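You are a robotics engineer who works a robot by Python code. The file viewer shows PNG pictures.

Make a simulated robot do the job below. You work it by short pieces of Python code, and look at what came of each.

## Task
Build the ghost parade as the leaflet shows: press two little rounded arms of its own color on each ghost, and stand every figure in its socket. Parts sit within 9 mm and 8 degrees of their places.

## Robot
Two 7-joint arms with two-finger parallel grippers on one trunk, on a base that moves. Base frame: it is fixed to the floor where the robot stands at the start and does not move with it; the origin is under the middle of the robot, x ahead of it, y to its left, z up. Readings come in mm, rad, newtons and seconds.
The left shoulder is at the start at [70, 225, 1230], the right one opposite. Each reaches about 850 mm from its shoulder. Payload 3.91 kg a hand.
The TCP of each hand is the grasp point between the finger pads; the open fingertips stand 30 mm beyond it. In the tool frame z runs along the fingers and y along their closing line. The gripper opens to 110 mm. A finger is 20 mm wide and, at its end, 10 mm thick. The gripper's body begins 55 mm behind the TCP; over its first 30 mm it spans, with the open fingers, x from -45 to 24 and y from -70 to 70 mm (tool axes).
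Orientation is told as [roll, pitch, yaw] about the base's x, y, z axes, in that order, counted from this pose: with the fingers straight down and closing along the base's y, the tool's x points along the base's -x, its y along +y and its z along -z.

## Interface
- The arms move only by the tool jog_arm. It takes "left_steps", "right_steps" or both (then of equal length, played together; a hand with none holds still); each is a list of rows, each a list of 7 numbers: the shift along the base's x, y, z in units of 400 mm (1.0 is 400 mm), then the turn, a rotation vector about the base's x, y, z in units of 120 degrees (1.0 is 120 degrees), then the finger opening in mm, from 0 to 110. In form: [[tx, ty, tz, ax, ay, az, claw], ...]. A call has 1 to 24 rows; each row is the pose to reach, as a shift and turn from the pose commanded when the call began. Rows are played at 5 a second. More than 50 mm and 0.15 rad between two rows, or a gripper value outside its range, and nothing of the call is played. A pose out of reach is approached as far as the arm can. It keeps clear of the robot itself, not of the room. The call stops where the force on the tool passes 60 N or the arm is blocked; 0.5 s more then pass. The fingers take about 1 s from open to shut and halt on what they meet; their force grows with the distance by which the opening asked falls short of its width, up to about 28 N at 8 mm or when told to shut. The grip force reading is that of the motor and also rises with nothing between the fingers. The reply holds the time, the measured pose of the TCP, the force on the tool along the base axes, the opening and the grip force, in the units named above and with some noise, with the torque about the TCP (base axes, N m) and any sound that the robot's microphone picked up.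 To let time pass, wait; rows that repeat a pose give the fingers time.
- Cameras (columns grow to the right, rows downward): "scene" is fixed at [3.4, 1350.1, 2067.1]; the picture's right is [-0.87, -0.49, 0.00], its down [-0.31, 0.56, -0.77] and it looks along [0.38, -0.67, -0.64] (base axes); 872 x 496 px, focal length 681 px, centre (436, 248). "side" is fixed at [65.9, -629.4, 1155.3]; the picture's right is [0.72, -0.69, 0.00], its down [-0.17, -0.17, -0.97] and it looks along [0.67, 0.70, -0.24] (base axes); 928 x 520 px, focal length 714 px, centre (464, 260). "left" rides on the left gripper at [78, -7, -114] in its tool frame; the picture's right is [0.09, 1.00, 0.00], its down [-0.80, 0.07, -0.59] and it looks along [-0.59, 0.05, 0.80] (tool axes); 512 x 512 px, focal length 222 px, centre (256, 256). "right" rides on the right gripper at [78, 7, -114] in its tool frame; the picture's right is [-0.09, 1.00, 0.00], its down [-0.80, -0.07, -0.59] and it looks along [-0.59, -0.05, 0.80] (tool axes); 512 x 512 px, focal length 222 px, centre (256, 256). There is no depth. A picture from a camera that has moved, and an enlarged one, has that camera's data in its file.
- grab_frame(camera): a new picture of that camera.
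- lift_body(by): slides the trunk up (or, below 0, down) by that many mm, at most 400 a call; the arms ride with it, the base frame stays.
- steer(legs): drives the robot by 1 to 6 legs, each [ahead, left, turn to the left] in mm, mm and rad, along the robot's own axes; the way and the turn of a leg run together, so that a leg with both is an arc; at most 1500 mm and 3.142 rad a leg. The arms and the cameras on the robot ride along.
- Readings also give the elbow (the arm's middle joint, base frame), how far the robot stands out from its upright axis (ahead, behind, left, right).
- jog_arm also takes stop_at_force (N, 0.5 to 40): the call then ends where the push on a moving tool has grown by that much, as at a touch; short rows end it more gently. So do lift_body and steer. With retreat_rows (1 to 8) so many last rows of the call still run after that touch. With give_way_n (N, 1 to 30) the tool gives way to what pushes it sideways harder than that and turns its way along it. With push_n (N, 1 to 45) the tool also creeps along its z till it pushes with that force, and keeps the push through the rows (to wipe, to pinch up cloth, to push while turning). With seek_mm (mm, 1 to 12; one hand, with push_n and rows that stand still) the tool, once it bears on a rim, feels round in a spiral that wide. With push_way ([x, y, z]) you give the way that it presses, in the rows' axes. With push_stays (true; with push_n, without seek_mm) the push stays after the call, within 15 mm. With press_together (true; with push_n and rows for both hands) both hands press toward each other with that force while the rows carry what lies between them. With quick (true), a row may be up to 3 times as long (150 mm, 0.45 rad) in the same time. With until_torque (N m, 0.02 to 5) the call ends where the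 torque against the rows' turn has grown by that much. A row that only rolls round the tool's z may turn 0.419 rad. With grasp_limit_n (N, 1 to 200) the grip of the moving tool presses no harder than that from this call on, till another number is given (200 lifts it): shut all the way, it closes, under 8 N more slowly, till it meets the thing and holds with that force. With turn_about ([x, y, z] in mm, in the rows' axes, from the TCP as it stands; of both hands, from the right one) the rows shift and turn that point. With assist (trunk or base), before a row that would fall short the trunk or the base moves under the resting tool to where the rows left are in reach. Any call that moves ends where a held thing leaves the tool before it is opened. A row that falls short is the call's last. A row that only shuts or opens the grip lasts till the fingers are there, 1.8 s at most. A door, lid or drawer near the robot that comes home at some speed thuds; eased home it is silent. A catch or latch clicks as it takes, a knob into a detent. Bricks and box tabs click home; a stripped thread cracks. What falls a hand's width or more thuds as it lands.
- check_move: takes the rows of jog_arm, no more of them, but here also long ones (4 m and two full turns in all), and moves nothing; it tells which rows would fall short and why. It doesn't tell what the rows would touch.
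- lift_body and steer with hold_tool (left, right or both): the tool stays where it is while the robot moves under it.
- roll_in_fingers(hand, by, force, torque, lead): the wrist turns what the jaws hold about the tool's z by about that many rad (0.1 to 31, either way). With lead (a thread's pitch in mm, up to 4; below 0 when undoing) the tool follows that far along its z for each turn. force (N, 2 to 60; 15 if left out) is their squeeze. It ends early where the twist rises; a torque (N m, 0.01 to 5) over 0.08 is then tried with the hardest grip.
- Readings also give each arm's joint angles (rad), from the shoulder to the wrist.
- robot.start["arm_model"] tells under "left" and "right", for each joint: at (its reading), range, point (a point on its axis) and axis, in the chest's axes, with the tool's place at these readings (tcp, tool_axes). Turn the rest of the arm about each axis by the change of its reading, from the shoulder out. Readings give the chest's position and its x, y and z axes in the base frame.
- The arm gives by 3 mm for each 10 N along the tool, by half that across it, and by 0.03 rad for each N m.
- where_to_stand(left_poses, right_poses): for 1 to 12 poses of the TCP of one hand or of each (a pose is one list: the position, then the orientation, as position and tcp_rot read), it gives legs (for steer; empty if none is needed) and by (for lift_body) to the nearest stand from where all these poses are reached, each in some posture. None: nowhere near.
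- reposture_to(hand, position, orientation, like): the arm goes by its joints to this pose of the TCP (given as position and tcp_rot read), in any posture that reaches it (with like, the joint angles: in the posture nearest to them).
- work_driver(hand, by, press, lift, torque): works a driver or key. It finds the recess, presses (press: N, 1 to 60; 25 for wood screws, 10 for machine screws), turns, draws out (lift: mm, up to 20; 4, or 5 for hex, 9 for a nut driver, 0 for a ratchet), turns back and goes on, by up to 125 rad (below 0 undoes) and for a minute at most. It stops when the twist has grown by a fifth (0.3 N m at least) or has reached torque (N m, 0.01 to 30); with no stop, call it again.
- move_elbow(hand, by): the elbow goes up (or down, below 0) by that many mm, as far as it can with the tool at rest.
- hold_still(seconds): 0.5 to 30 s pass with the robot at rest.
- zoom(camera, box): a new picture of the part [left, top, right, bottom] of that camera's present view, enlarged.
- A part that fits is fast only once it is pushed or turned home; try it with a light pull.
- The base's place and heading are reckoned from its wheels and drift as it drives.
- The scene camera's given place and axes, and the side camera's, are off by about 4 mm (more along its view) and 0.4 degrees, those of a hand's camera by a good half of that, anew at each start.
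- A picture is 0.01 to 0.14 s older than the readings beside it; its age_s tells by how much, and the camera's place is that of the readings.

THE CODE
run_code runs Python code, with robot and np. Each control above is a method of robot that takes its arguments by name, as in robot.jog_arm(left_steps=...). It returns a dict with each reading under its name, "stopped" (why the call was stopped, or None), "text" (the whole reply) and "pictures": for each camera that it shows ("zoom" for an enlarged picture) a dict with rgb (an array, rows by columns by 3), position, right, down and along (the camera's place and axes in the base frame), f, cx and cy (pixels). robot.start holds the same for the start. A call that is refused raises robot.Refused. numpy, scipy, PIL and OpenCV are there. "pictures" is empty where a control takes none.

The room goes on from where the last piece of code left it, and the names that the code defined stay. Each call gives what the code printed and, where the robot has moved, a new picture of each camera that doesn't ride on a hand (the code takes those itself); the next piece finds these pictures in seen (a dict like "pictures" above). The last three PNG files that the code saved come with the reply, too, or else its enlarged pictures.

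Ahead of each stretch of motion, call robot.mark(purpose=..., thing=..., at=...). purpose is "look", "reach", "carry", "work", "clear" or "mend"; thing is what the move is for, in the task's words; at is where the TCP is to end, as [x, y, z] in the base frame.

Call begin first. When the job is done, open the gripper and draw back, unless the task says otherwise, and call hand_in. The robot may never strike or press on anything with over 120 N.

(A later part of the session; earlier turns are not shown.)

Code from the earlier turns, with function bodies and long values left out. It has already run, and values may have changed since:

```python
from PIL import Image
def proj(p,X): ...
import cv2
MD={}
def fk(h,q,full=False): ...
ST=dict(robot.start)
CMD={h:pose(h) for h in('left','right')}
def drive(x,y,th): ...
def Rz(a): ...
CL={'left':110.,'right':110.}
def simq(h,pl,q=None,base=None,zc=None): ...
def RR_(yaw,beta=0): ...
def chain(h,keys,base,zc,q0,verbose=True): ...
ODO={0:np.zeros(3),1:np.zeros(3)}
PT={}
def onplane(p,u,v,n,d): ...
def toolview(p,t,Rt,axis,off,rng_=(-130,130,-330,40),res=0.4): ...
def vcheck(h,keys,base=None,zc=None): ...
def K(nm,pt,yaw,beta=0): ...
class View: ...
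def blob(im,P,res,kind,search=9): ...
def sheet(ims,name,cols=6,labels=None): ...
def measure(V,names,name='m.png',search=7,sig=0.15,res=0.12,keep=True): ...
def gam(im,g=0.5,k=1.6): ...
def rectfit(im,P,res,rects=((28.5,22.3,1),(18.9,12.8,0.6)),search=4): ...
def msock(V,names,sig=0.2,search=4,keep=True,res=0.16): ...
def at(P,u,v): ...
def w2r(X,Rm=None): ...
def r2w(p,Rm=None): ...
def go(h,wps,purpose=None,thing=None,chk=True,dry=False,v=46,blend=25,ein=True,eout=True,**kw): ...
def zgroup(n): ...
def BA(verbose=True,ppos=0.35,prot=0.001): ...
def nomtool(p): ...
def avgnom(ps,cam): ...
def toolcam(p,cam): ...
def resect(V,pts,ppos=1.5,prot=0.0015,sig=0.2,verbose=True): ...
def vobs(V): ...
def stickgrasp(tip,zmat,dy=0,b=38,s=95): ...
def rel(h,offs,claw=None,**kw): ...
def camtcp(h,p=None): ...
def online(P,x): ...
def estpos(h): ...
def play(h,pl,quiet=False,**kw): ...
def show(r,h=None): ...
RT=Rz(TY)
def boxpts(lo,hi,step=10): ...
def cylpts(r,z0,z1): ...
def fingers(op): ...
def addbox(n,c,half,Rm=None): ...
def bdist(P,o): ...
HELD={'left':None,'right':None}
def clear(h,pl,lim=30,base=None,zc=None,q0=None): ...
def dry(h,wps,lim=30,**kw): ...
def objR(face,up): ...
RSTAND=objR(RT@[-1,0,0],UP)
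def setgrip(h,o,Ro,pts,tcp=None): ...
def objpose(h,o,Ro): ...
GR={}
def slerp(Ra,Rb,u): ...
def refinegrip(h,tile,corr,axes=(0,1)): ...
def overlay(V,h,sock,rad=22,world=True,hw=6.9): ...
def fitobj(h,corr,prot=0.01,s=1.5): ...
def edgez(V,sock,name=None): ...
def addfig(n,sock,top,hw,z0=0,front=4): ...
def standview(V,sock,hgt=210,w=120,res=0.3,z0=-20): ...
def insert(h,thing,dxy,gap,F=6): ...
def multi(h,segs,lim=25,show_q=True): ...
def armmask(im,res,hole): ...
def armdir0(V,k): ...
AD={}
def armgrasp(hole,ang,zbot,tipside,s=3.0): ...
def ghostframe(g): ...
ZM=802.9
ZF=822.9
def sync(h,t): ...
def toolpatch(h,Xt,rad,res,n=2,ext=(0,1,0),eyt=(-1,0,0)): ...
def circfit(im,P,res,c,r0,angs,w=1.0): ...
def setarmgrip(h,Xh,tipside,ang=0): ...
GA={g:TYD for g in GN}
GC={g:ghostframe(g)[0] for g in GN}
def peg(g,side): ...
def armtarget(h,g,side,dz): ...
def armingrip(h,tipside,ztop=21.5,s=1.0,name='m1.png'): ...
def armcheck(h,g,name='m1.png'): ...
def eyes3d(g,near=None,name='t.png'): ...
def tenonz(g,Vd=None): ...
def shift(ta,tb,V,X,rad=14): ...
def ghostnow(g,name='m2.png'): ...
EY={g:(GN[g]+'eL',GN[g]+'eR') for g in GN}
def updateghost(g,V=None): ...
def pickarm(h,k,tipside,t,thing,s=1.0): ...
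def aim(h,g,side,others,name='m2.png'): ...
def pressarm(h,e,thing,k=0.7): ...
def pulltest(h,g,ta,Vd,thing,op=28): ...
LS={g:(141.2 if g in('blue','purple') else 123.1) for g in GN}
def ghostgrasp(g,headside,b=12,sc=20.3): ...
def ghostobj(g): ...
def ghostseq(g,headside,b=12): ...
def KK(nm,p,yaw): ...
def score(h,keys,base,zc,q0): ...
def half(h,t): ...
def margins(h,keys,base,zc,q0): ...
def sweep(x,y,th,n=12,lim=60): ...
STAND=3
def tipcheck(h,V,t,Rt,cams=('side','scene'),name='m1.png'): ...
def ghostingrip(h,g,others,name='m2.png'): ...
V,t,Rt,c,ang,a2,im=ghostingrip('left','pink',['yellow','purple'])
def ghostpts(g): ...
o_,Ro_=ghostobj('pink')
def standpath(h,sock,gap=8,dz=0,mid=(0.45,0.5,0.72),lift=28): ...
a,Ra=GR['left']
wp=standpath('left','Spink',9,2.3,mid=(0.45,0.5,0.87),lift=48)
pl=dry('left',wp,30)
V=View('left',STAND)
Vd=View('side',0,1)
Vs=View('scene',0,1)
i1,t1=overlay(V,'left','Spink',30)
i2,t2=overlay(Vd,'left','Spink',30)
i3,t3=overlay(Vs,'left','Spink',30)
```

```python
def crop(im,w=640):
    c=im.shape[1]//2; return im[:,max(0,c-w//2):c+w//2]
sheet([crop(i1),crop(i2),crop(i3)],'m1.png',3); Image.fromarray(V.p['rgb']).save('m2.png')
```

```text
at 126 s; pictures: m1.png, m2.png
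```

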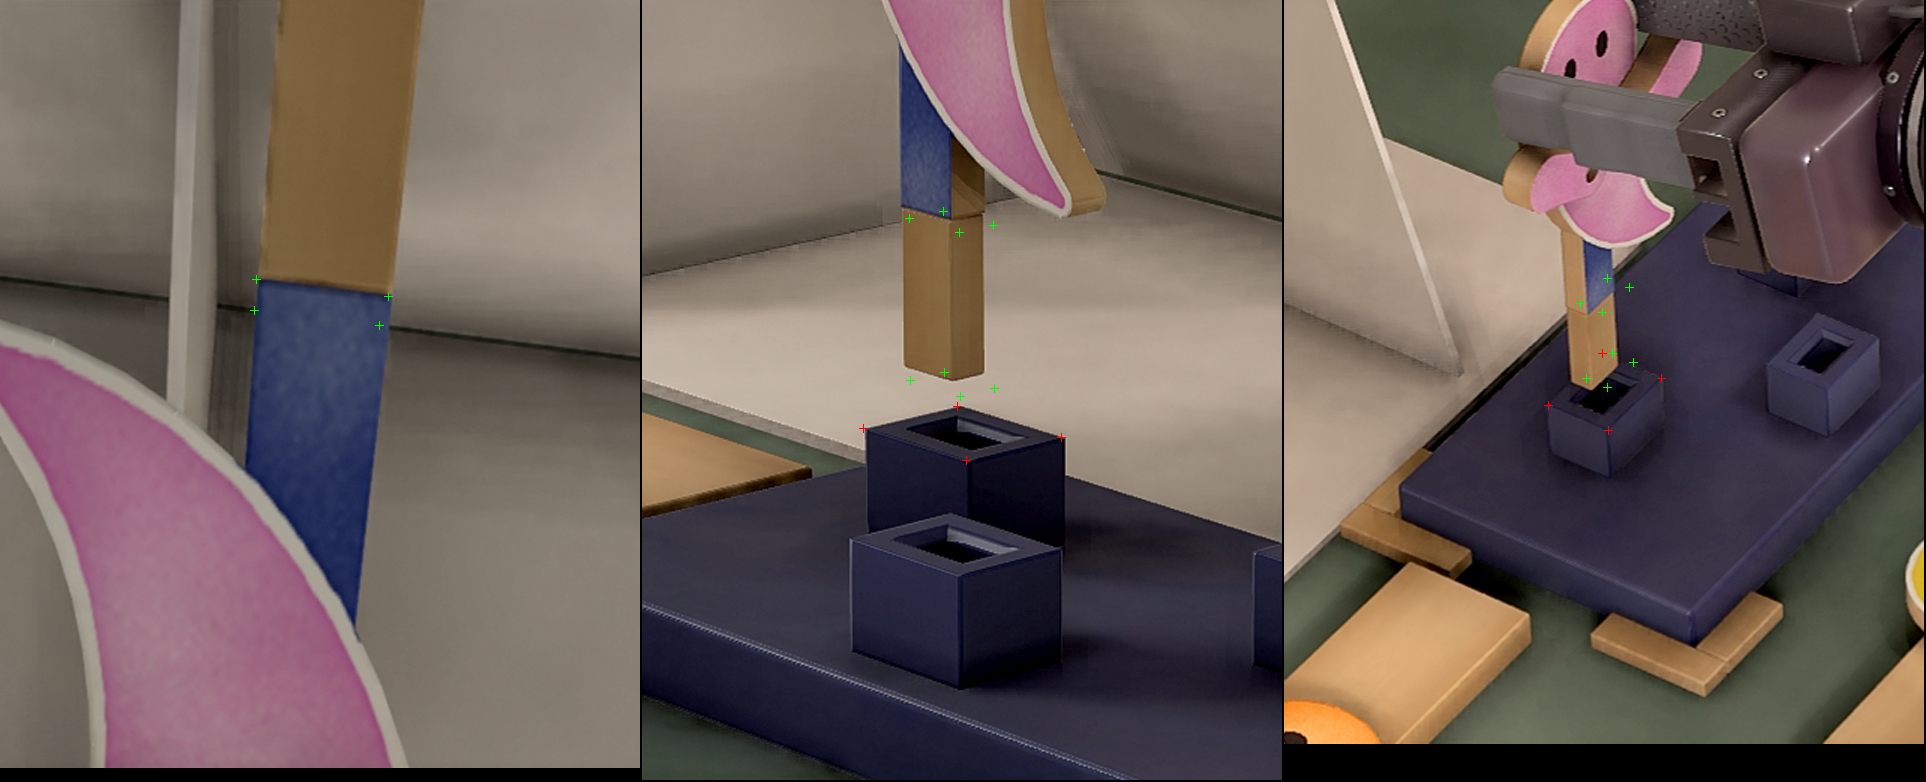

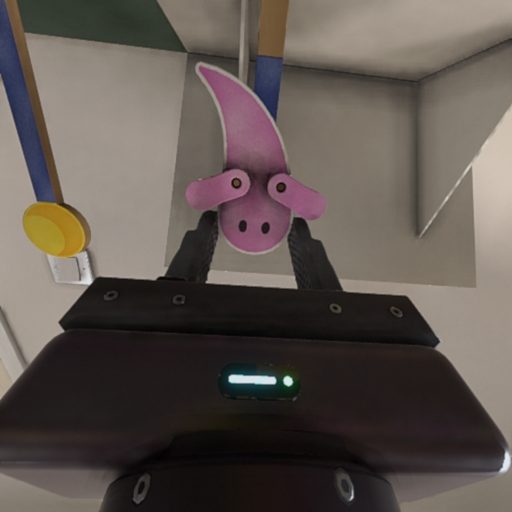

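```python
from scipy.ndimage import map_coordinates
def edgeshift(t,q,edges,rng,n=14,col=None):
    """best 2D pixel shift of the projected edges"""
    f=cv2.GaussianBlur(gam(t['rgb'],0.6,1.0).astype(np.float32),(0,0),1.0); gx=cv2.Sobel(f,cv2.CV_32F,1,0); gy=cv2.Sobel(f,cv2.CV_32F,0,1)
    s=np.arange(-rng,rng+.01,0.25); SX,SY=np.meshgrid(s,s); tot=np.zeros_like(SX); U=[]
    for a,b in edges:
        uv=proj(q,np.linspace(a,b,n+4)[2:-2]); d=uv[-1]-uv[0]; d/=np.linalg.norm(d); nv=np.array([-d[1],d[0]]); U.append(uv)
        k=np.arange(-1.5*rng,1.5*rng+.01,0.25); X=uv[:,None,0]+k*nv[0]-.5; Y=uv[:,None,1]+k*nv[1]-.5
        g=np.stack([map_coordinates(gx[...,c],[Y,X],order=1)*nv[0]+map_coordinates(gy[...,c],[Y,X],order=1)*nv[1] for c in range(3)],-1)
        pr=np.sqrt(np.linalg.norm(g.mean(0),axis=-1)); tot+=np.interp(SX*nv[0]+SY*nv[1],k,pr)
    i=np.unravel_index(tot.argmax(),tot.shape); return np.array([SX[i],SY[i]]),U
def boxedges(o,Ro,hx,hy,z0,z1,cam,top=False,bottom=False,ring=None):
    c=Ro.T@(cam-o); sx,sy=np.sign(c[0]),np.sign(c[1]); W_=lambda x,y,z:o+Ro@np.array([x,y,z]); E=[]
    cs=[(sx*hx,-sy*hy),(sx*hx,sy*hy),(-sx*hx,sy*hy)]
    for x,y in cs: E.append((W_(x,y,z0),W_(x,y,z1)))
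    for z in([z0] if bottom else [])+([z1] if top else []): E+=[(W_(*cs[0],z),W_(*cs[1],z)),(W_(*cs[1],z),W_(*cs[2],z))]
    if top: E+=[(W_(*cs[0],z1),W_(-sx*hx,-sy*hy,z1)),(W_(*cs[2],z1),W_(-sx*hx,-sy*hy,z1))]
    if ring: E.append((W_(hx,-hy,ring),W_(hx,hy,ring)))
    return E
def tenonfit(h,sock,cams=('side','scene'),name='m1.png',rng=30,zlow=0,z1=29,ring=30,guess=None):
    X,Rw=guess or r2w(estpos(h),CMD[h][1]); a,Ra=GR[h]; o=X+Rw@a; Ro=Rw@Ra; A=[];b=[];ims=[]
    for cam in cams:
        V=View(cam,0,1); t=V.tile(PT[sock]+[0,0,10],30,3); q=V.tcal(t)
        s1,U1=edgeshift(t,q,boxedges(o,Ro,4,6.9,zlow,z1,q['position'],bottom=zlow==0,ring=ring),rng)
        s2,U2=edgeshift(t,q,boxedges(PT[sock],RT,11.15,14.25,-17,0,q['position'],top=True),4)
        J=np.array([(proj(q,o+e)-proj(q,o)) for e in np.eye(3)]).T; A.append(J); b.append(s1-s2)
        im=cv2.resize(gam(t['rgb'],0.6,1.35),None,fx=2,fy=2,interpolation=cv2.INTER_CUBIC)
        for U,s,c in((U1,s1,(0,255,0)),(U2,s2,(255,0,0))):
            for uv in np.vstack(U)+s: im[int(uv[1]*2-.5):int(uv[1]*2-.5)+2,int(uv[0]*2-.5):int(uv[0]*2-.5)+2]=c
        u=(proj(q,PT[sock]+[0,0,10])*2).astype(int); ims.append(im[max(0,u[1]-330):u[1]+300,max(0,u[0]-250):u[0]+250]); print(cam,'tenon',s1,'socket',s2)
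    A=np.vstack(A); b=np.concatenate(b)
    d=np.linalg.lstsq(np.vstack([A,np.eye(3)*0.15]),np.r_[b,0,0,0],rcond=None)[0]; e=o+d-PT[sock]
    print('shift',d,'res px',(A@d-b).round(1),'tenon end - socket',e); sheet(ims,name,2); return e
e=tenonfit('left','Spink')
```

```text
side tenon [ 3.5  -7.75] socket [2.25 0.  ]
scene tenon [-6. -3.] socket [-1.    0.25]
shift [1.69 1.17 1.7 ] res px [ 0.3 -0.3  0.3  0.7] tenon end - socket [-0.67  4.86 10.98]
at 126 s; pictures: m1.png
```

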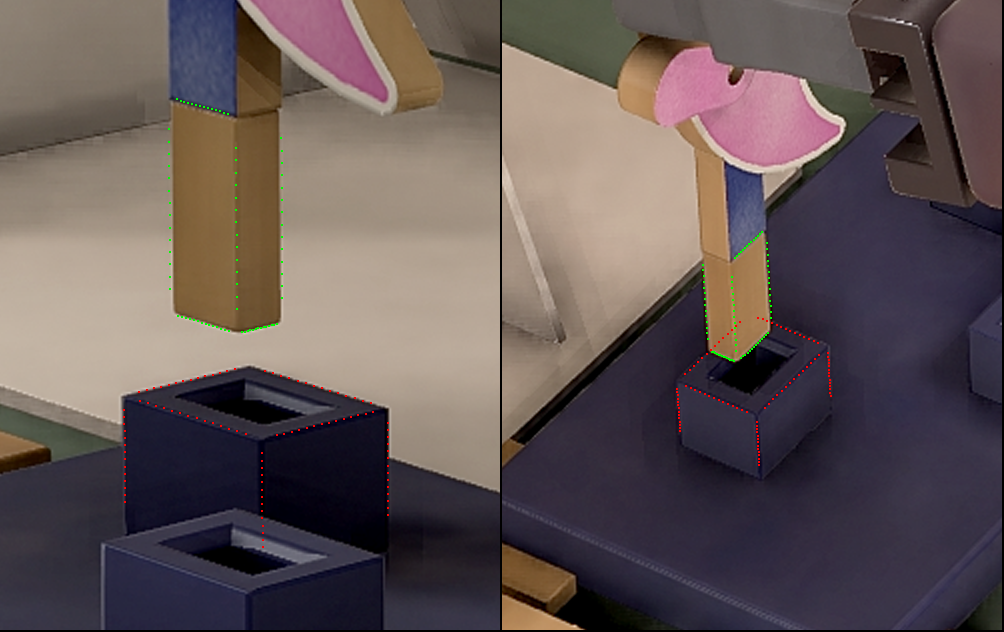

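```python
robot.mark(purpose='carry',thing='pink ghost',at=[float(x) for x in CMD['left'][0]+[0.6,-4.6,-31]])
r=rel('left',[[0.6,-4.4,-4],[0.6,-4.6,-7.5]])
e=tenonfit('left','Spink')
```

```text
t=126.3 stopped=
 left: p=[800.6, 176.3, 972.7] rot=[-0.034, -1.355, -0.018] F=[-0.1, 0.4, -1.3] M=[0.02, 0.03, -0.03] open=50.5 grip=27.9 cmd=[801.55 172.93 974.31]
   q=[1.255, 0.478, -2.222, 1.581, 0.789, -0.798, 1.381] elbow=[454.4, 414.4, 1216.5]
side tenon [ 6.25 -7.75] socket [2. 0.]
scene tenon [-4.25 -5.25] socket [-1.    0.25]
shift [ 1.56 -0.18  2.01] res px [ 0.4 -0.4  0.4  0.9] tenon end - socket [-1.24 -0.65  2.5 ]
at 126 s; pictures: scene, side, m1.png
```

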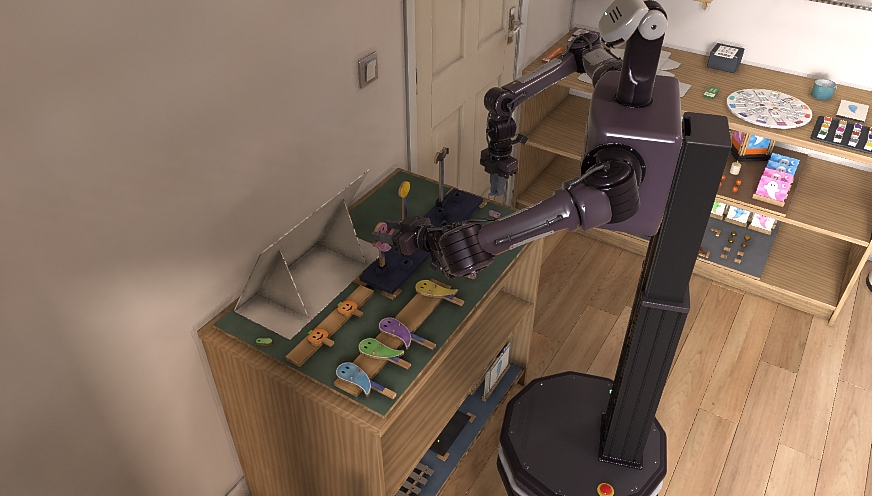

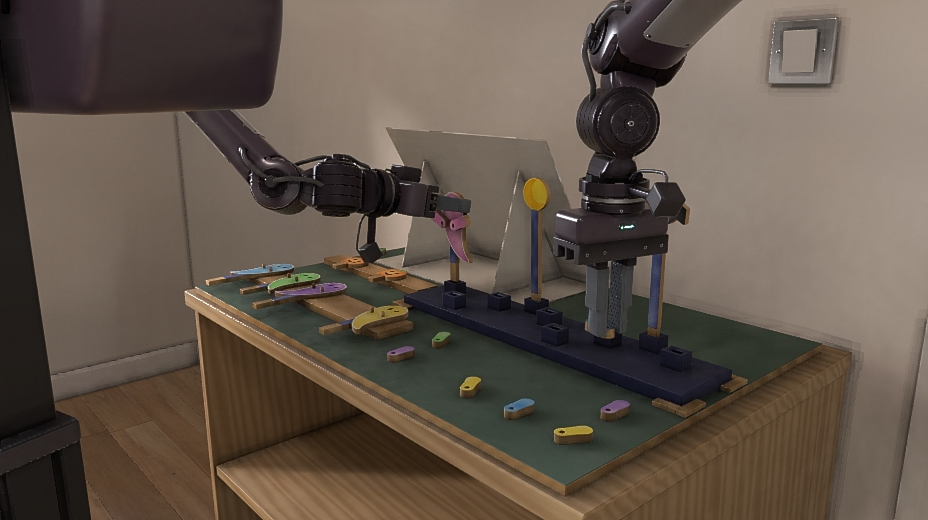

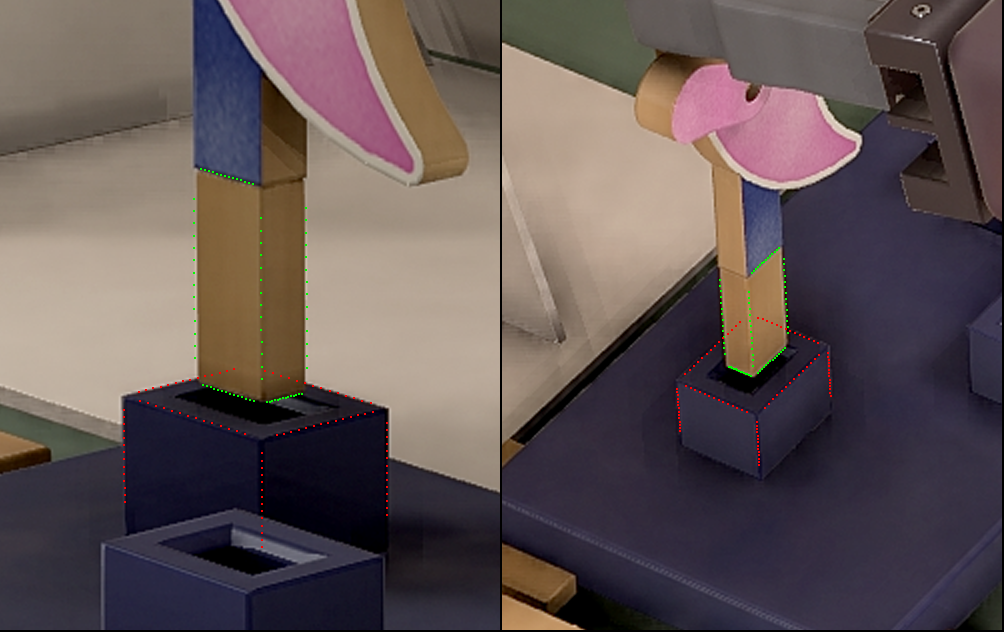

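```python
r=insert('left','pink ghost',(1.2,0.6),2.5)
Vd=View('side',0,1); print('paint edge',edgez(Vd,'Spink','m2.png'))
V=View('left',STAND)
sheet([standview(Vd,'Spink',170),standview(View('scene',0,1),'Spink',170),V.p['rgb']],'m1.png',3)
```

```text
t=129.3 stopped=stopped in row 12 (left hand): the force on the tool changed by as much as was asked; the commanded pose now l
 left: p=[801.8, 176.2, 950.2] rot=[-0.047, -1.355, -0.008] F=[0.4, -0.7, -0.6] M=[-0.09, 0.0, 0.0] open=50.2 grip=28.5 cmd=[802.75 173.53 950.11]
   q=[1.168, 0.468, -2.166, 1.51, 0.801, -0.742, 1.346] elbow=[448.7, 406.3, 1193.5]
depth 21.7
paint edge 10.25
at 129 s; pictures: scene, side, m2.png, m1.png
```

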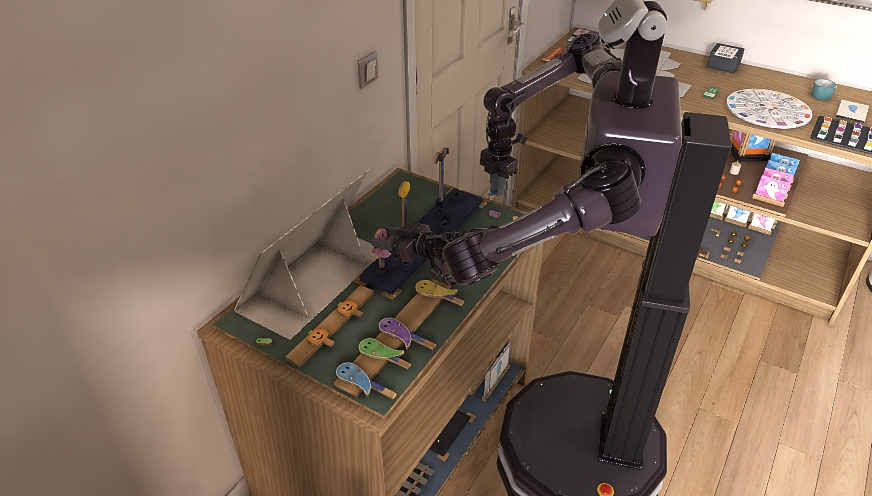

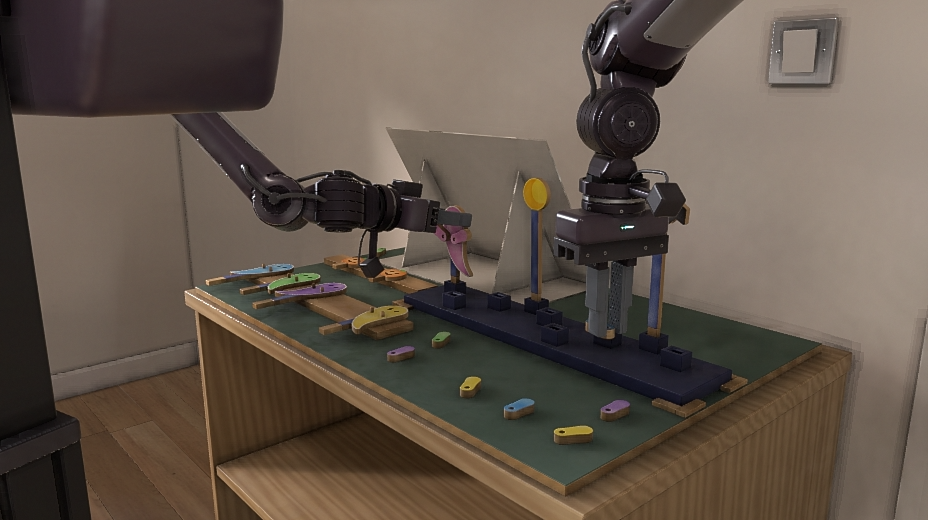

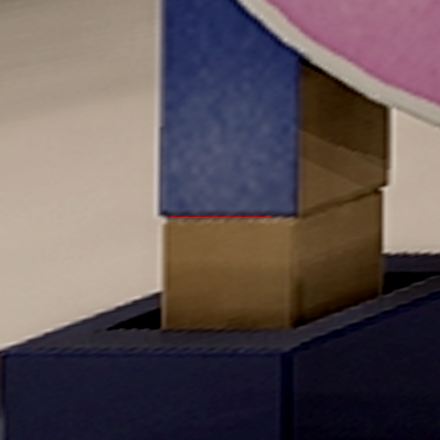

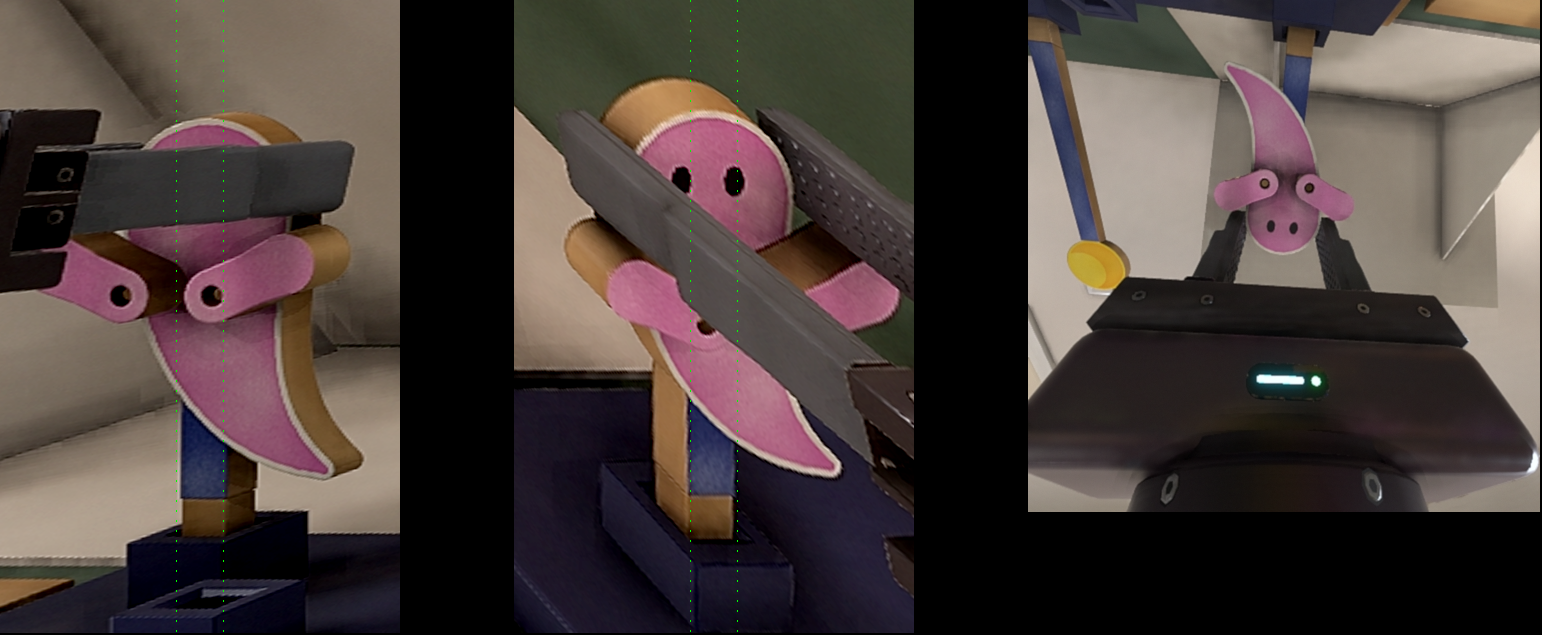

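```python
def relbase(p,yaw,beta=0):
    x,y,th=ST['robot x, y, heading']; return r2w(np.r_[x,y,0]+Rz(th)@np.array(p,float),RR_(yaw+np.degrees(th),beta))
def los(h,q,base,zc,targets,cam=np.array([3.4,1350,2067.])):
    C=Rz(base[2]); c=np.array([base[0],base[1],zc])+C@[9,0,0]; p,Rm,J,A=fk(h,q,True); J=J@C.T+c; p=C@p+c
    P=np.vstack([np.linspace(J[1],J[3],10),np.linspace(J[3],J[4],10),np.linspace(J[4],p,8)]); out=[]
    for T in targets:
        d=(T-cam)/np.linalg.norm(T-cam); v=P-cam; out.append(np.linalg.norm(v-np.outer(v@d,d),axis=1).min())
    return np.round(out),J[3].round()
X,Rw=r2w(*CMD['left']); HELD['left']=None; CLsave=CL['left']; CL['left']=66
tg=[GC['blue'],GC['green'],GC['yellow'],PT['Sblue'],PT['Sgreen'],PT['k2eL']]
for pr,yw in[((230,430,960),30),((180,480,930),40),((130,500,930),45),((300,480,950),20),((250,550,900),30)]:
    pp,Rp=relbase(pr,yw); wp=[(X-Rw[:,2]*55,Rw,66,25),((X+pp)/2+[20,30,70],slerp(Rw,Rp,0.5),55,80),(pp,Rp,30)]
    pl=go('left',wp,dry=True); q,e=simq('left',pl); print(pr,yw,q,e,los('left',q,(249,460,0.05),1310,tg))
CL['left']=CLsave
```

```text
15 every row is in reach
(230, 430, 960) 30 [ 1.45  1.97 -1.84  2.24 -1.24 -0.19  2.33] 0.0008 (array([107., 145.,  98., 164., 208., 141.]), array([ 200.,  967., 1317.]))
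16 every row is in reach
(180, 480, 930) 40 [ 1.37  2.12 -1.92  2.14 -1.07 -0.18  2.22] 0.001 (array([161., 155.,  98., 164., 208., 211.]), array([ 160.,  946., 1331.]))
17 every row is in reach
(130, 500, 930) 45 [ 1.32  2.27 -1.94  2.13 -1.   -0.14  2.14] 0.001 (array([186., 158.,  98., 164., 208., 236.]), array([ 124.,  920., 1348.]))
15 every row is in reach
(300, 480, 950) 20 [ 1.58  1.75 -1.92  1.92 -1.26 -0.11  2.07] 0.0009 (array([135., 126.,  98., 164., 208., 171.]), array([ 261.,  984., 1303.]))
16 every row is in reach
(250, 550, 900) 30 [ 1.5   1.84 -2.02  1.74 -1.05 -0.06  1.97] 0.001 (array([148., 134.,  98., 164., 208., 205.]), array([ 234.,  978., 1306.]))
at 129 s; pictures: scene, side
```

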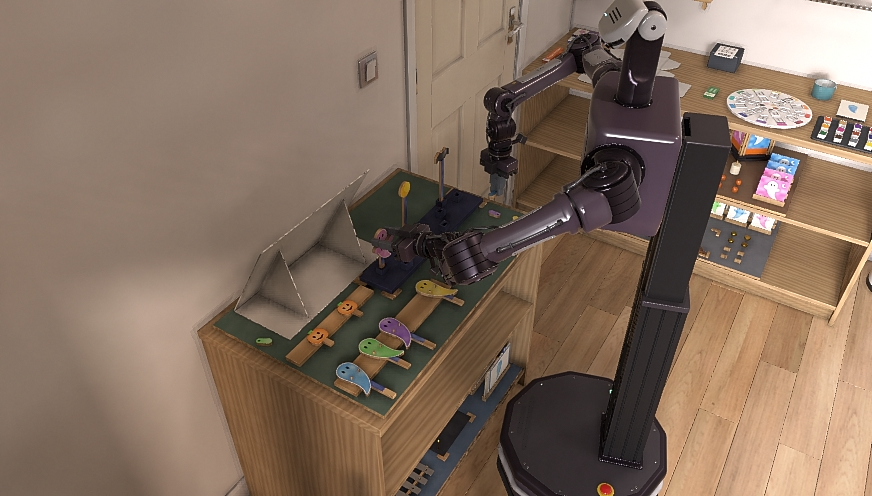

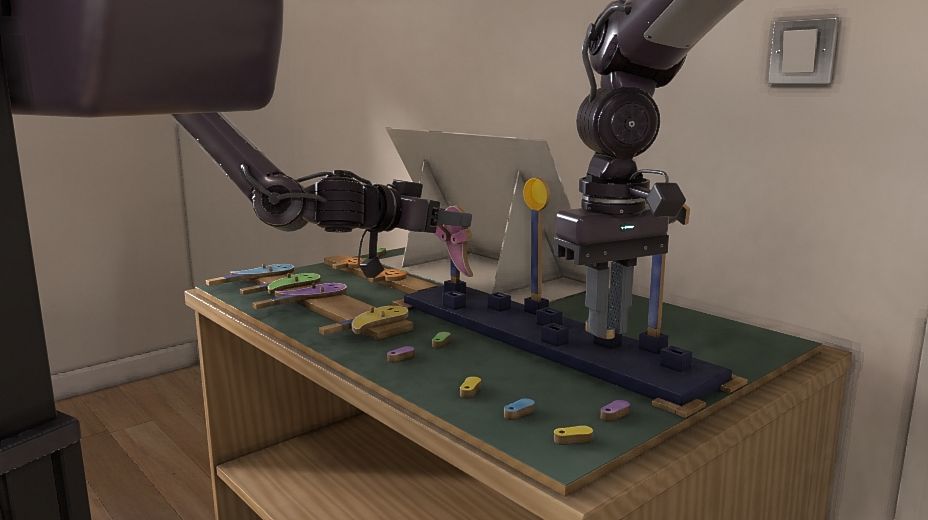

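```python
def addghost(g):
    s='S'+g; Ls=LS[g]
    addbox(g+'stick',PT[s]+[0,0,20],[6,9,20]); addbox(g+'body',PT[s]+[0,0,Ls-20-60],[6,48,30]); addbox(g+'head',PT[s]+[0,0,Ls-20-5],[6,26,26]); addbox(g+'arms',PT[s]+[-9,0,Ls-20-24],[5,50,13])
addghost('pink')
pp,Rp=relbase((260,490,940),20)
robot.mark(purpose='clear',thing='pink ghost',at=[float(x) for x in w2r(pp)])
rel('left',[[0,0,0]],63,quiet=True)
Vd=View('side',0,1); i0=standview(Vd,'Spink',170); print('paint edge',edgez(Vd,'Spink'))
wp=[(X-Rw[:,2]*55+[0,0,4],Rw,63,25),((X+pp)/2+[20,30,70],slerp(Rw,Rp,0.5),50,80),(pp,Rp,32)]
dry('left',wp,30)
sheet([i0],'m1.png')
```

```text
paint edge 9.95
15 every row is in reach
  rows 15 clear: {'fing-pinkarms': (8, 0), 'fing-pinkhead': (9, 0), 'fing-pinkbody': (29, 0)} q_end [ 1.55  1.88 -1.94  1.97 -1.21 -0.14  1.98]
at 131 s; pictures: scene, side, m1.png
```

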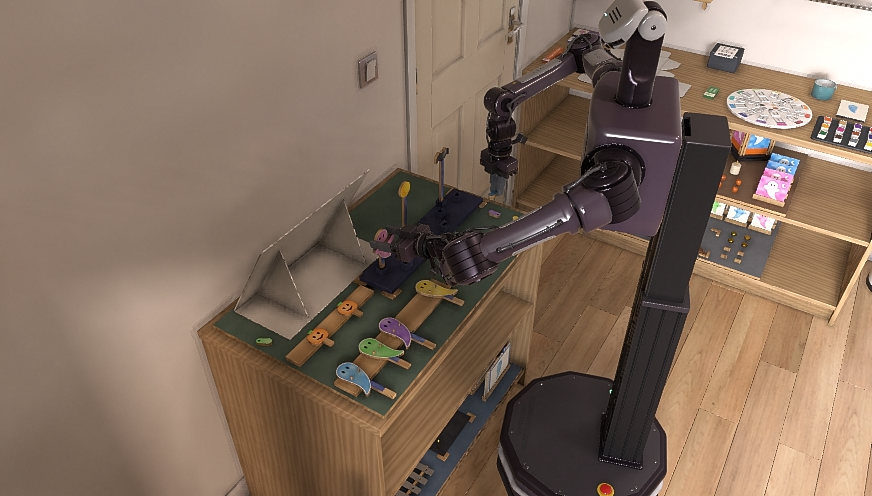

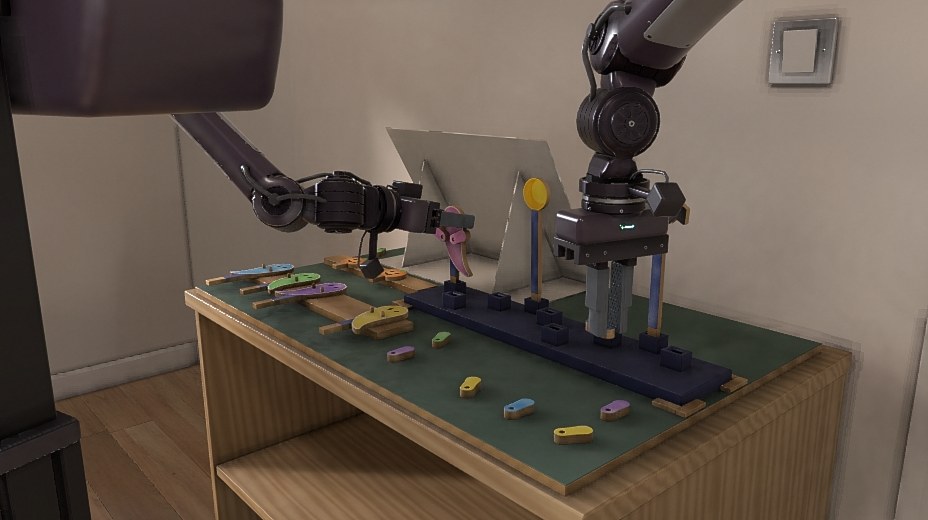

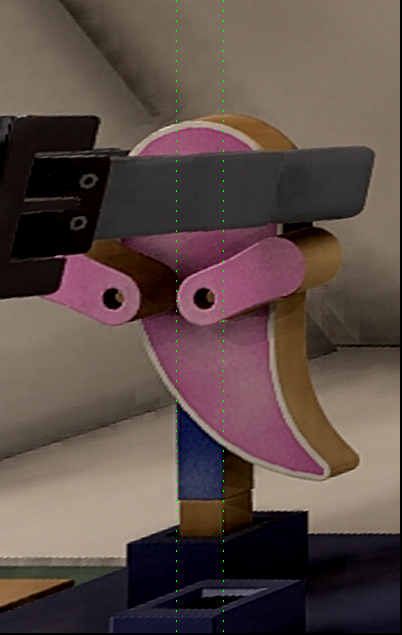

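```python
r=go('left',wp,'clear','pink ghost')
Vd=View('side',0,1); Vs=View('scene',0,1); print('paint edge',edgez(Vd,'Spink'))
VL=View('left',STAND)
sheet([standview(Vd,'Spink',170),standview(Vs,'Spink',170),VL.p['rgb']],'m1.png',3)
```

```text
t=135.6 stopped=
 left: p=[357.4, 538.3, 939.1] rot=[-0.003, 0.002, 0.604] F=[-0.6, -0.2, -0.5] M=[0.0, -0.06, 0.02] open=32.3 grip=0.0 cmd=[356.39 535.69 940.  ]
   q=[1.398, 1.871, -1.824, 1.983, -1.164, -0.113, 2.004] elbow=[96.2, 496.6, 1320.0]
paint edge 9.95
at 136 s; pictures: scene, side, m1.png
```

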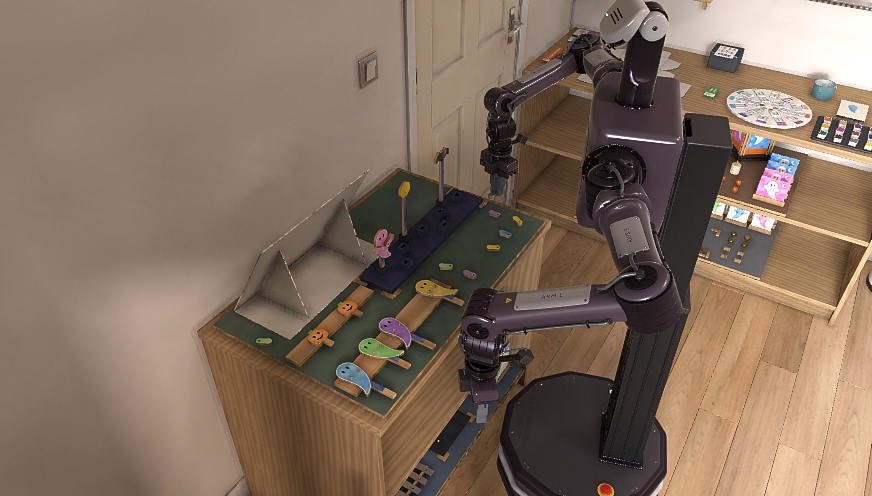

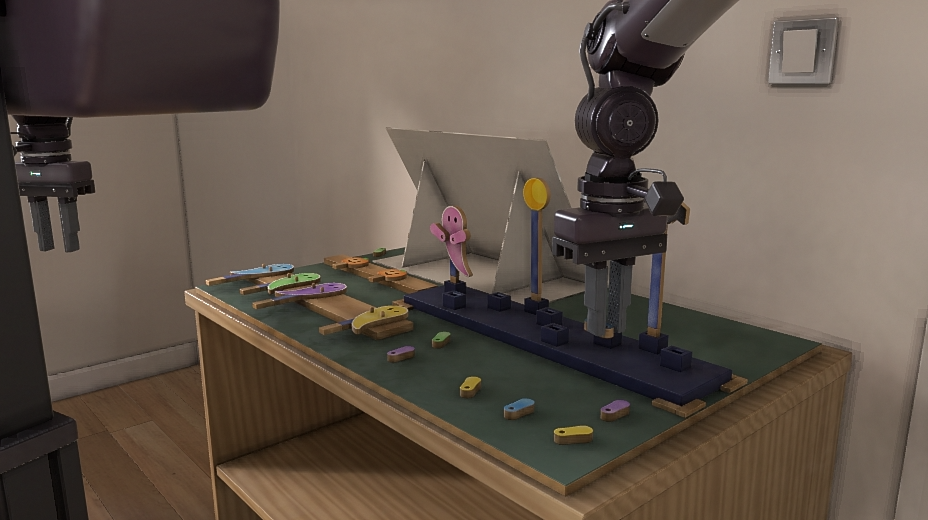

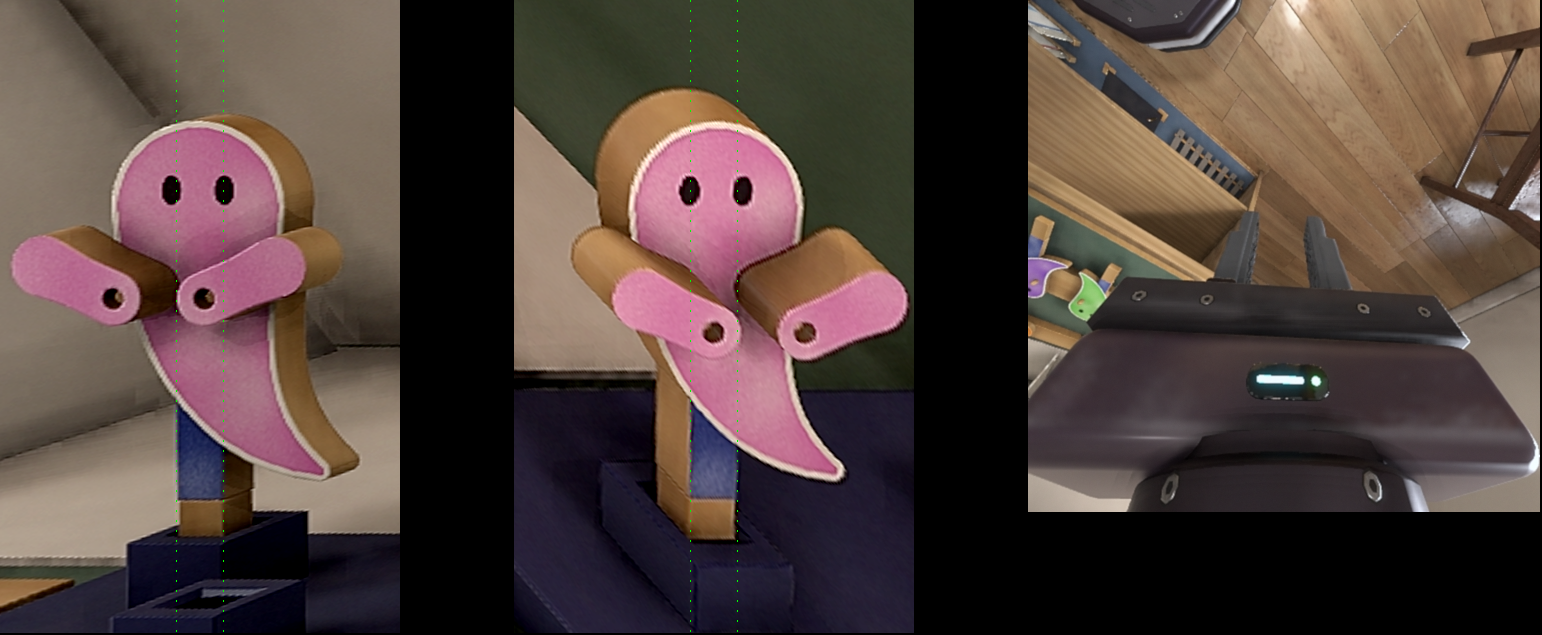

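```python
q=VL.cal() if callable(VL.cal) else None
def floorpt(q,u,v,z=0):
    d=np.array(q['along'])+np.array(q['right'])*(u-q['cx'])/q['f']+np.array(q['down'])*(v-q['cy'])/q['f']; c=np.array(q['position']); return c+d*(z-c[2])/d[2]
print(floorpt(q,392,178).round(),floorpt(q,440,48).round())
def armkeys(k,g,side,tipside):
    pg,Rg=armgrasp(PT[k],AD[k],ZM+2.3,tipside,1.0); ang=GA[g]+65*side; ph,Rh=armgrasp(peg(g,side),ang,ZF+2.3,tipside,1.0)
    return [(k,pg+[0,0,30],Rg),(k,pg,Rg),(k+'up',pg+[0,0,60],Rg),(g+str(side),ph+[0,0,20],Rh),(g+str(side),ph,Rh)]
def stt(h,keys,b,zc=1310): return vcheck(h,keys,b,zc)
for b in[(245,460,0.05),(243,420,0.1),(240,380,0.2),(243,420,0.25),(245,460,0.2),(238,330,0.3)]:
    print('==',b)
    print(' blue',stt('right',armkeys('blueA','blue',1,False)[3:]+armkeys('blueA','blue',-1,True)+ghostseq('blue',False),b))
    print(' yel ',stt('right',armkeys('yellowA','yellow',1,False)+armkeys('yellowB','yellow',-1,True)+ghostseq('yellow',False),b))
    print(' pur ',stt('right',armkeys('purpleA','purple',1,False)+armkeys('purpleB','purple',-1,True)+ghostseq('purple',False),b))
    print(' gre ',stt('right',armkeys('greenA','green',1,False)+ghostseq('green',False),b))
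```

```text
[ 123. 1181.    0.] [-223.  899.    0.]
== (245, 460, 0.05)
 blue every row is in reach
 yel  every row is in reach
 pur  every row is in reach
 gre  every row is in reach
== (243, 420, 0.1)
 blue every row is in reach
 yel  every row is in reach
 pur  every row is in reach
 gre  every row is in reach
== (240, 380, 0.2)
 blue every row is in reach
 yel  every row is in reach
 pur  every row is in reach
 gre  every row is in reach
== (243, 420, 0.25)
 blue every row is in reach
 yel  every row is in reach
 pur  every row is in reach
 gre  every row is in reach
== (245, 460, 0.2)
 blue every row is in reach
 yel  every row is in reach
 pur  every row is in reach
 gre  every row is in reach
== (238, 330, 0.3)
 blue row 11 (row 11: joint 5, 7 at its end (1 is at the shoulder); short by 369.0 mm and 1.361 rad; another posture of the arm reaches the last pose; with assist the robot looks for a place from which the rows are in reach)
 yel  every row is in reach
 pur  every row is in reach
 gre  every row is in reach
at 136 s; pictures: scene, side
```

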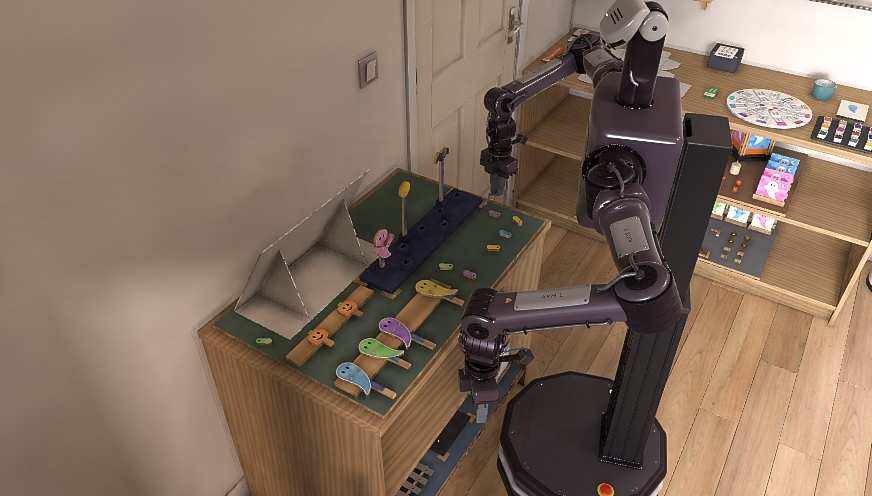

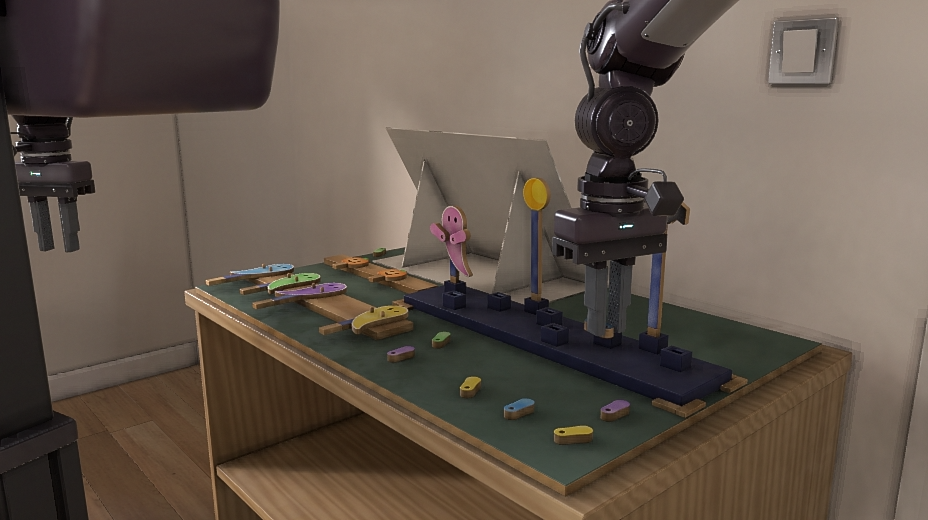

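```python
print(MD['right']['rg'].T)
for b in[(245,460,0.05),(247,500,0.1),(245,460,0.2),(243,420,0.1)]:
    print('==',b)
    ks=armkeys('blueA','blue',1,False)[4:]+armkeys('blueA','blue',-1,True)[1::3]+[ghostseq('blue',False)[i] for i in(0,1,2,3,5)]
    chain('right',ks,b,1310,ST['right_joint angles'])
```

```text
[[-1.15 -0.4  -2.57  0.03 -1.47 -2.01 -3.  ]
 [ 2.97  2.57  2.57  2.51  1.47  2.01  3.  ]]
== (245, 460, 0.05)
blue1      e=0.000 worst=0.000 [ 1.19 -0.01 -1.71  1.17 -1.29 -0.29  1.69] elbow [ 606.  274. 1198.] j5 [ 700.  532. 1117.]
blueA      e=0.000 worst=0.000 [ 1.41  1.44 -2.23  1.2  -0.78  0.24 -1.6 ] elbow [ 398.  -54. 1289.] j5 [ 594. -136. 1098.]
blue-1     e=0.000 worst=0.000 [ 1.25  0.08 -1.8   1.29 -1.24 -0.23  0.87] elbow [ 614.  248. 1213.] j5 [ 695.  505. 1118.]
pre        e=0.001 worst=0.001 [ 1.3  -0.09 -1.66  0.84 -1.46  0.03  2.59] elbow [ 614.  299. 1231.] j5 [ 779.  522. 1165.]
blue       e=0.000 worst=0.000 [ 1.2  -0.14 -1.73  0.72 -1.35  0.01  2.53] elbow [ 601.  313. 1202.] j5 [ 770.  521. 1105.]
up         e=0.000 worst=0.000 [ 1.32 -0.03 -1.66  1.01 -1.46  0.03  2.7 ] elbow [ 618.  280. 1235.] j5 [ 759.  522. 1175.]
front      e=0.000 worst=0.001 [ 1.26  1.55 -2.38  2.06  1.01 -0.4   1.18] elbow [ 358.  -60. 1291.] j5 [ 466.   64. 1057.]
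in         e=0.000 worst=0.000 [ 1.24  1.27 -2.35  1.75  0.98 -0.5   1.39] elbow [ 435.  -39. 1264.] j5 [ 540.   56. 1016.]
== (247, 500, 0.1)
blue1      e=0.000 worst=0.000 [ 1.19  0.2  -1.7   1.37 -1.29 -0.32  1.73] elbow [ 621.  270. 1198.] j5 [ 703.  532. 1116.]
blueA      e=0.000 worst=0.000 [ 1.27  1.45 -2.17  1.04 -0.74  0.37 -1.67] elbow [ 419.   -7. 1284.] j5 [ 596. -127. 1095.]
blue-1     e=0.000 worst=0.000 [ 1.24  0.28 -1.79  1.47 -1.23 -0.28  0.88] elbow [ 625.  246. 1213.] j5 [ 698.  504. 1117.]
pre        e=0.000 worst=0.001 [ 1.29  0.16 -1.63  1.1  -1.46 -0.01  2.66] elbow [ 632.  285. 1228.] j5 [ 781.  520. 1164.]
blue       e=0.000 worst=0.000 [ 1.2   0.12 -1.69  1.   -1.35 -0.04  2.6 ] elbow [ 622.  296. 1200.] j5 [ 773.  519. 1104.]
up         e=0.000 worst=0.000 [ 1.31  0.2  -1.64  1.24 -1.46 -0.01  2.75] elbow [ 633.  272. 1233.] j5 [ 761.  520. 1174.]
front      e=0.000 worst=0.001 [ 1.05  1.69 -2.19  2.01  0.98 -0.29  1.28] elbow [ 351.  -18. 1309.] j5 [ 465.   71. 1063.]
in         e=0.000 worst=0.000 [ 1.07  1.42 -2.18  1.72  0.94 -0.37  1.43] elbow [ 420.   -5. 1271.] j5 [ 537.   64. 1020.]
== (245, 460, 0.2)
blue1      e=0.000 worst=0.000 [ 1.19  0.21 -1.69  1.35 -1.29 -0.32  1.8 ] elbow [ 641.  267. 1198.] j5 [ 703.  533. 1116.]
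blueA      e=0.000 worst=0.000 [ 1.2   1.64 -2.11  1.24 -0.7   0.28 -1.6 ] elbow [ 416.  -42. 1302.] j5 [ 594. -134. 1097.]
blue-1     e=0.000 worst=0.000 [ 1.24  0.29 -1.77  1.46 -1.24 -0.28  0.96] elbow [ 646.  242. 1212.] j5 [ 699.  506. 1117.]
pre        e=0.000 worst=0.001 [ 1.27  0.19 -1.59  1.11 -1.46 -0.03  2.73] elbow [ 649.  274. 1224.] j5 [ 782.  520. 1164.]
blue       e=0.000 worst=0.000 [ 1.18  0.15 -1.65  1.01 -1.34 -0.06  2.67] elbow [ 639.  285. 1197.] j5 [ 774.  519. 1104.]
up         e=0.000 worst=0.000 [ 1.29  0.23 -1.61  1.24 -1.46 -0.02  2.82] elbow [ 651.  262. 1229.] j5 [ 762.  520. 1174.]
front      e=0.000 worst=0.001 [ 0.99  1.7  -2.25  2.08  1.15 -0.36  1.2 ] elbow [ 396.  -45. 1313.] j5 [ 466.   67. 1059.]
in         e=0.000 worst=0.000 [ 1.03  1.46 -2.22  1.8   1.07 -0.46  1.37] elbow [ 456.  -30. 1275.] j5 [ 539.   58. 1016.]
== (243, 420, 0.1)
blue1      e=0.000 worst=0.000 [ 1.19 -0.08 -1.71  1.06 -1.29 -0.27  1.71] elbow [ 609.  274. 1199.] j5 [ 699.  532. 1117.]
blueA      e=0.000 worst=0.000 [ 1.42  1.55 -2.21  1.37 -0.79  0.14 -1.55] elbow [ 390.  -93. 1295.] j5 [ 592. -144. 1100.]
blue-1     e=0.000 worst=0.000 [ 1.25  0.01 -1.8   1.2  -1.24 -0.21  0.9 ] elbow [ 620.  247. 1213.] j5 [ 694.  506. 1119.]
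pre        e=0.001 worst=0.001 [ 1.3  -0.16 -1.65  0.71 -1.46  0.03  2.59] elbow [ 612.  300. 1231.] j5 [ 779.  522. 1165.]
blue       e=0.001 worst=0.001 [ 1.19 -0.23 -1.73  0.56 -1.35  0.03  2.52] elbow [ 596.  317. 1203.] j5 [ 768.  522. 1105.]
up         e=0.000 worst=0.000 [ 1.31 -0.09 -1.65  0.9  -1.46  0.03  2.71] elbow [ 620.  279. 1235.] j5 [ 758.  522. 1175.]
front      e=0.000 worst=0.001 [ 1.35  1.48 -2.56  2.11  1.17 -0.49  1.09] elbow [ 402.  -90. 1286.] j5 [ 468.   59. 1051.]
in         e=0.000 worst=0.000 [ 1.31  1.22 -2.5   1.81  1.1  -0.62  1.34] elbow [ 474.  -62. 1266.] j5 [ 544.   48. 1012.]
at 136 s; pictures: none, as the robot has not moved
```

```python
sweep(246,465,0.08)
robot.mark(purpose='carry',thing='blue arm',at=[679.,537.,853.])
drive(246,465,0.08)
ODO[4]=ODO[3].copy(); STAND=4
VR=View('right',STAND); VL=View('left',STAND)
oR=measure(VR,list(EY['yellow'])+['purpleA','greenA'],'m2.png',9,0.15,keep=False)
sheet([VL.p['rgb'],VR.p['rgb']],'m1.png',2)
```

```text
leg [ 97.08 459.26  -0.17] {'base': (np.float64(2.9), np.float64(1.0))}
t=139.1 stopped=
 left: p=[461.0, 973.3, 938.8] rot=[-0.003, 0.004, 0.447] F=[0.2, 0.3, 0.8] M=[-0.02, 0.0, 0.02] open=32.3 grip=0.2 cmd=[461.  973.3 938.8]
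   q=[1.398, 1.871, -1.826, 1.983, -1.164, -0.113, 2.002] elbow=[195.9, 974.2, 1323.0]
 right: p=[649.8, 175.0, 925.9] rot=[-0.006, 0.0, 1.087] F=[-0.8, -0.2, 0.0] M=[-0.02, 0.01, 0.0] open=15.3 grip=27.5 cmd=[649.8 175.  925.9]
   q=[1.29, 1.272, -1.676, 1.991, -1.258, -0.23, 1.267] elbow=[464.5, -28.1, 1277.5]
[245.8, 458.8, 0.094] [249.0, 459.4, 1312.0] [443.0, 265.0, 576.0, 574.0]
right {'yeL': [3.9, 0.8], 'yeR': [4.0, 0.8], 'purpleA': [4.0, 0.1], 'greenA': [4.3, 0.3]}
at 139 s; pictures: scene, side, m2.png, m1.png
```

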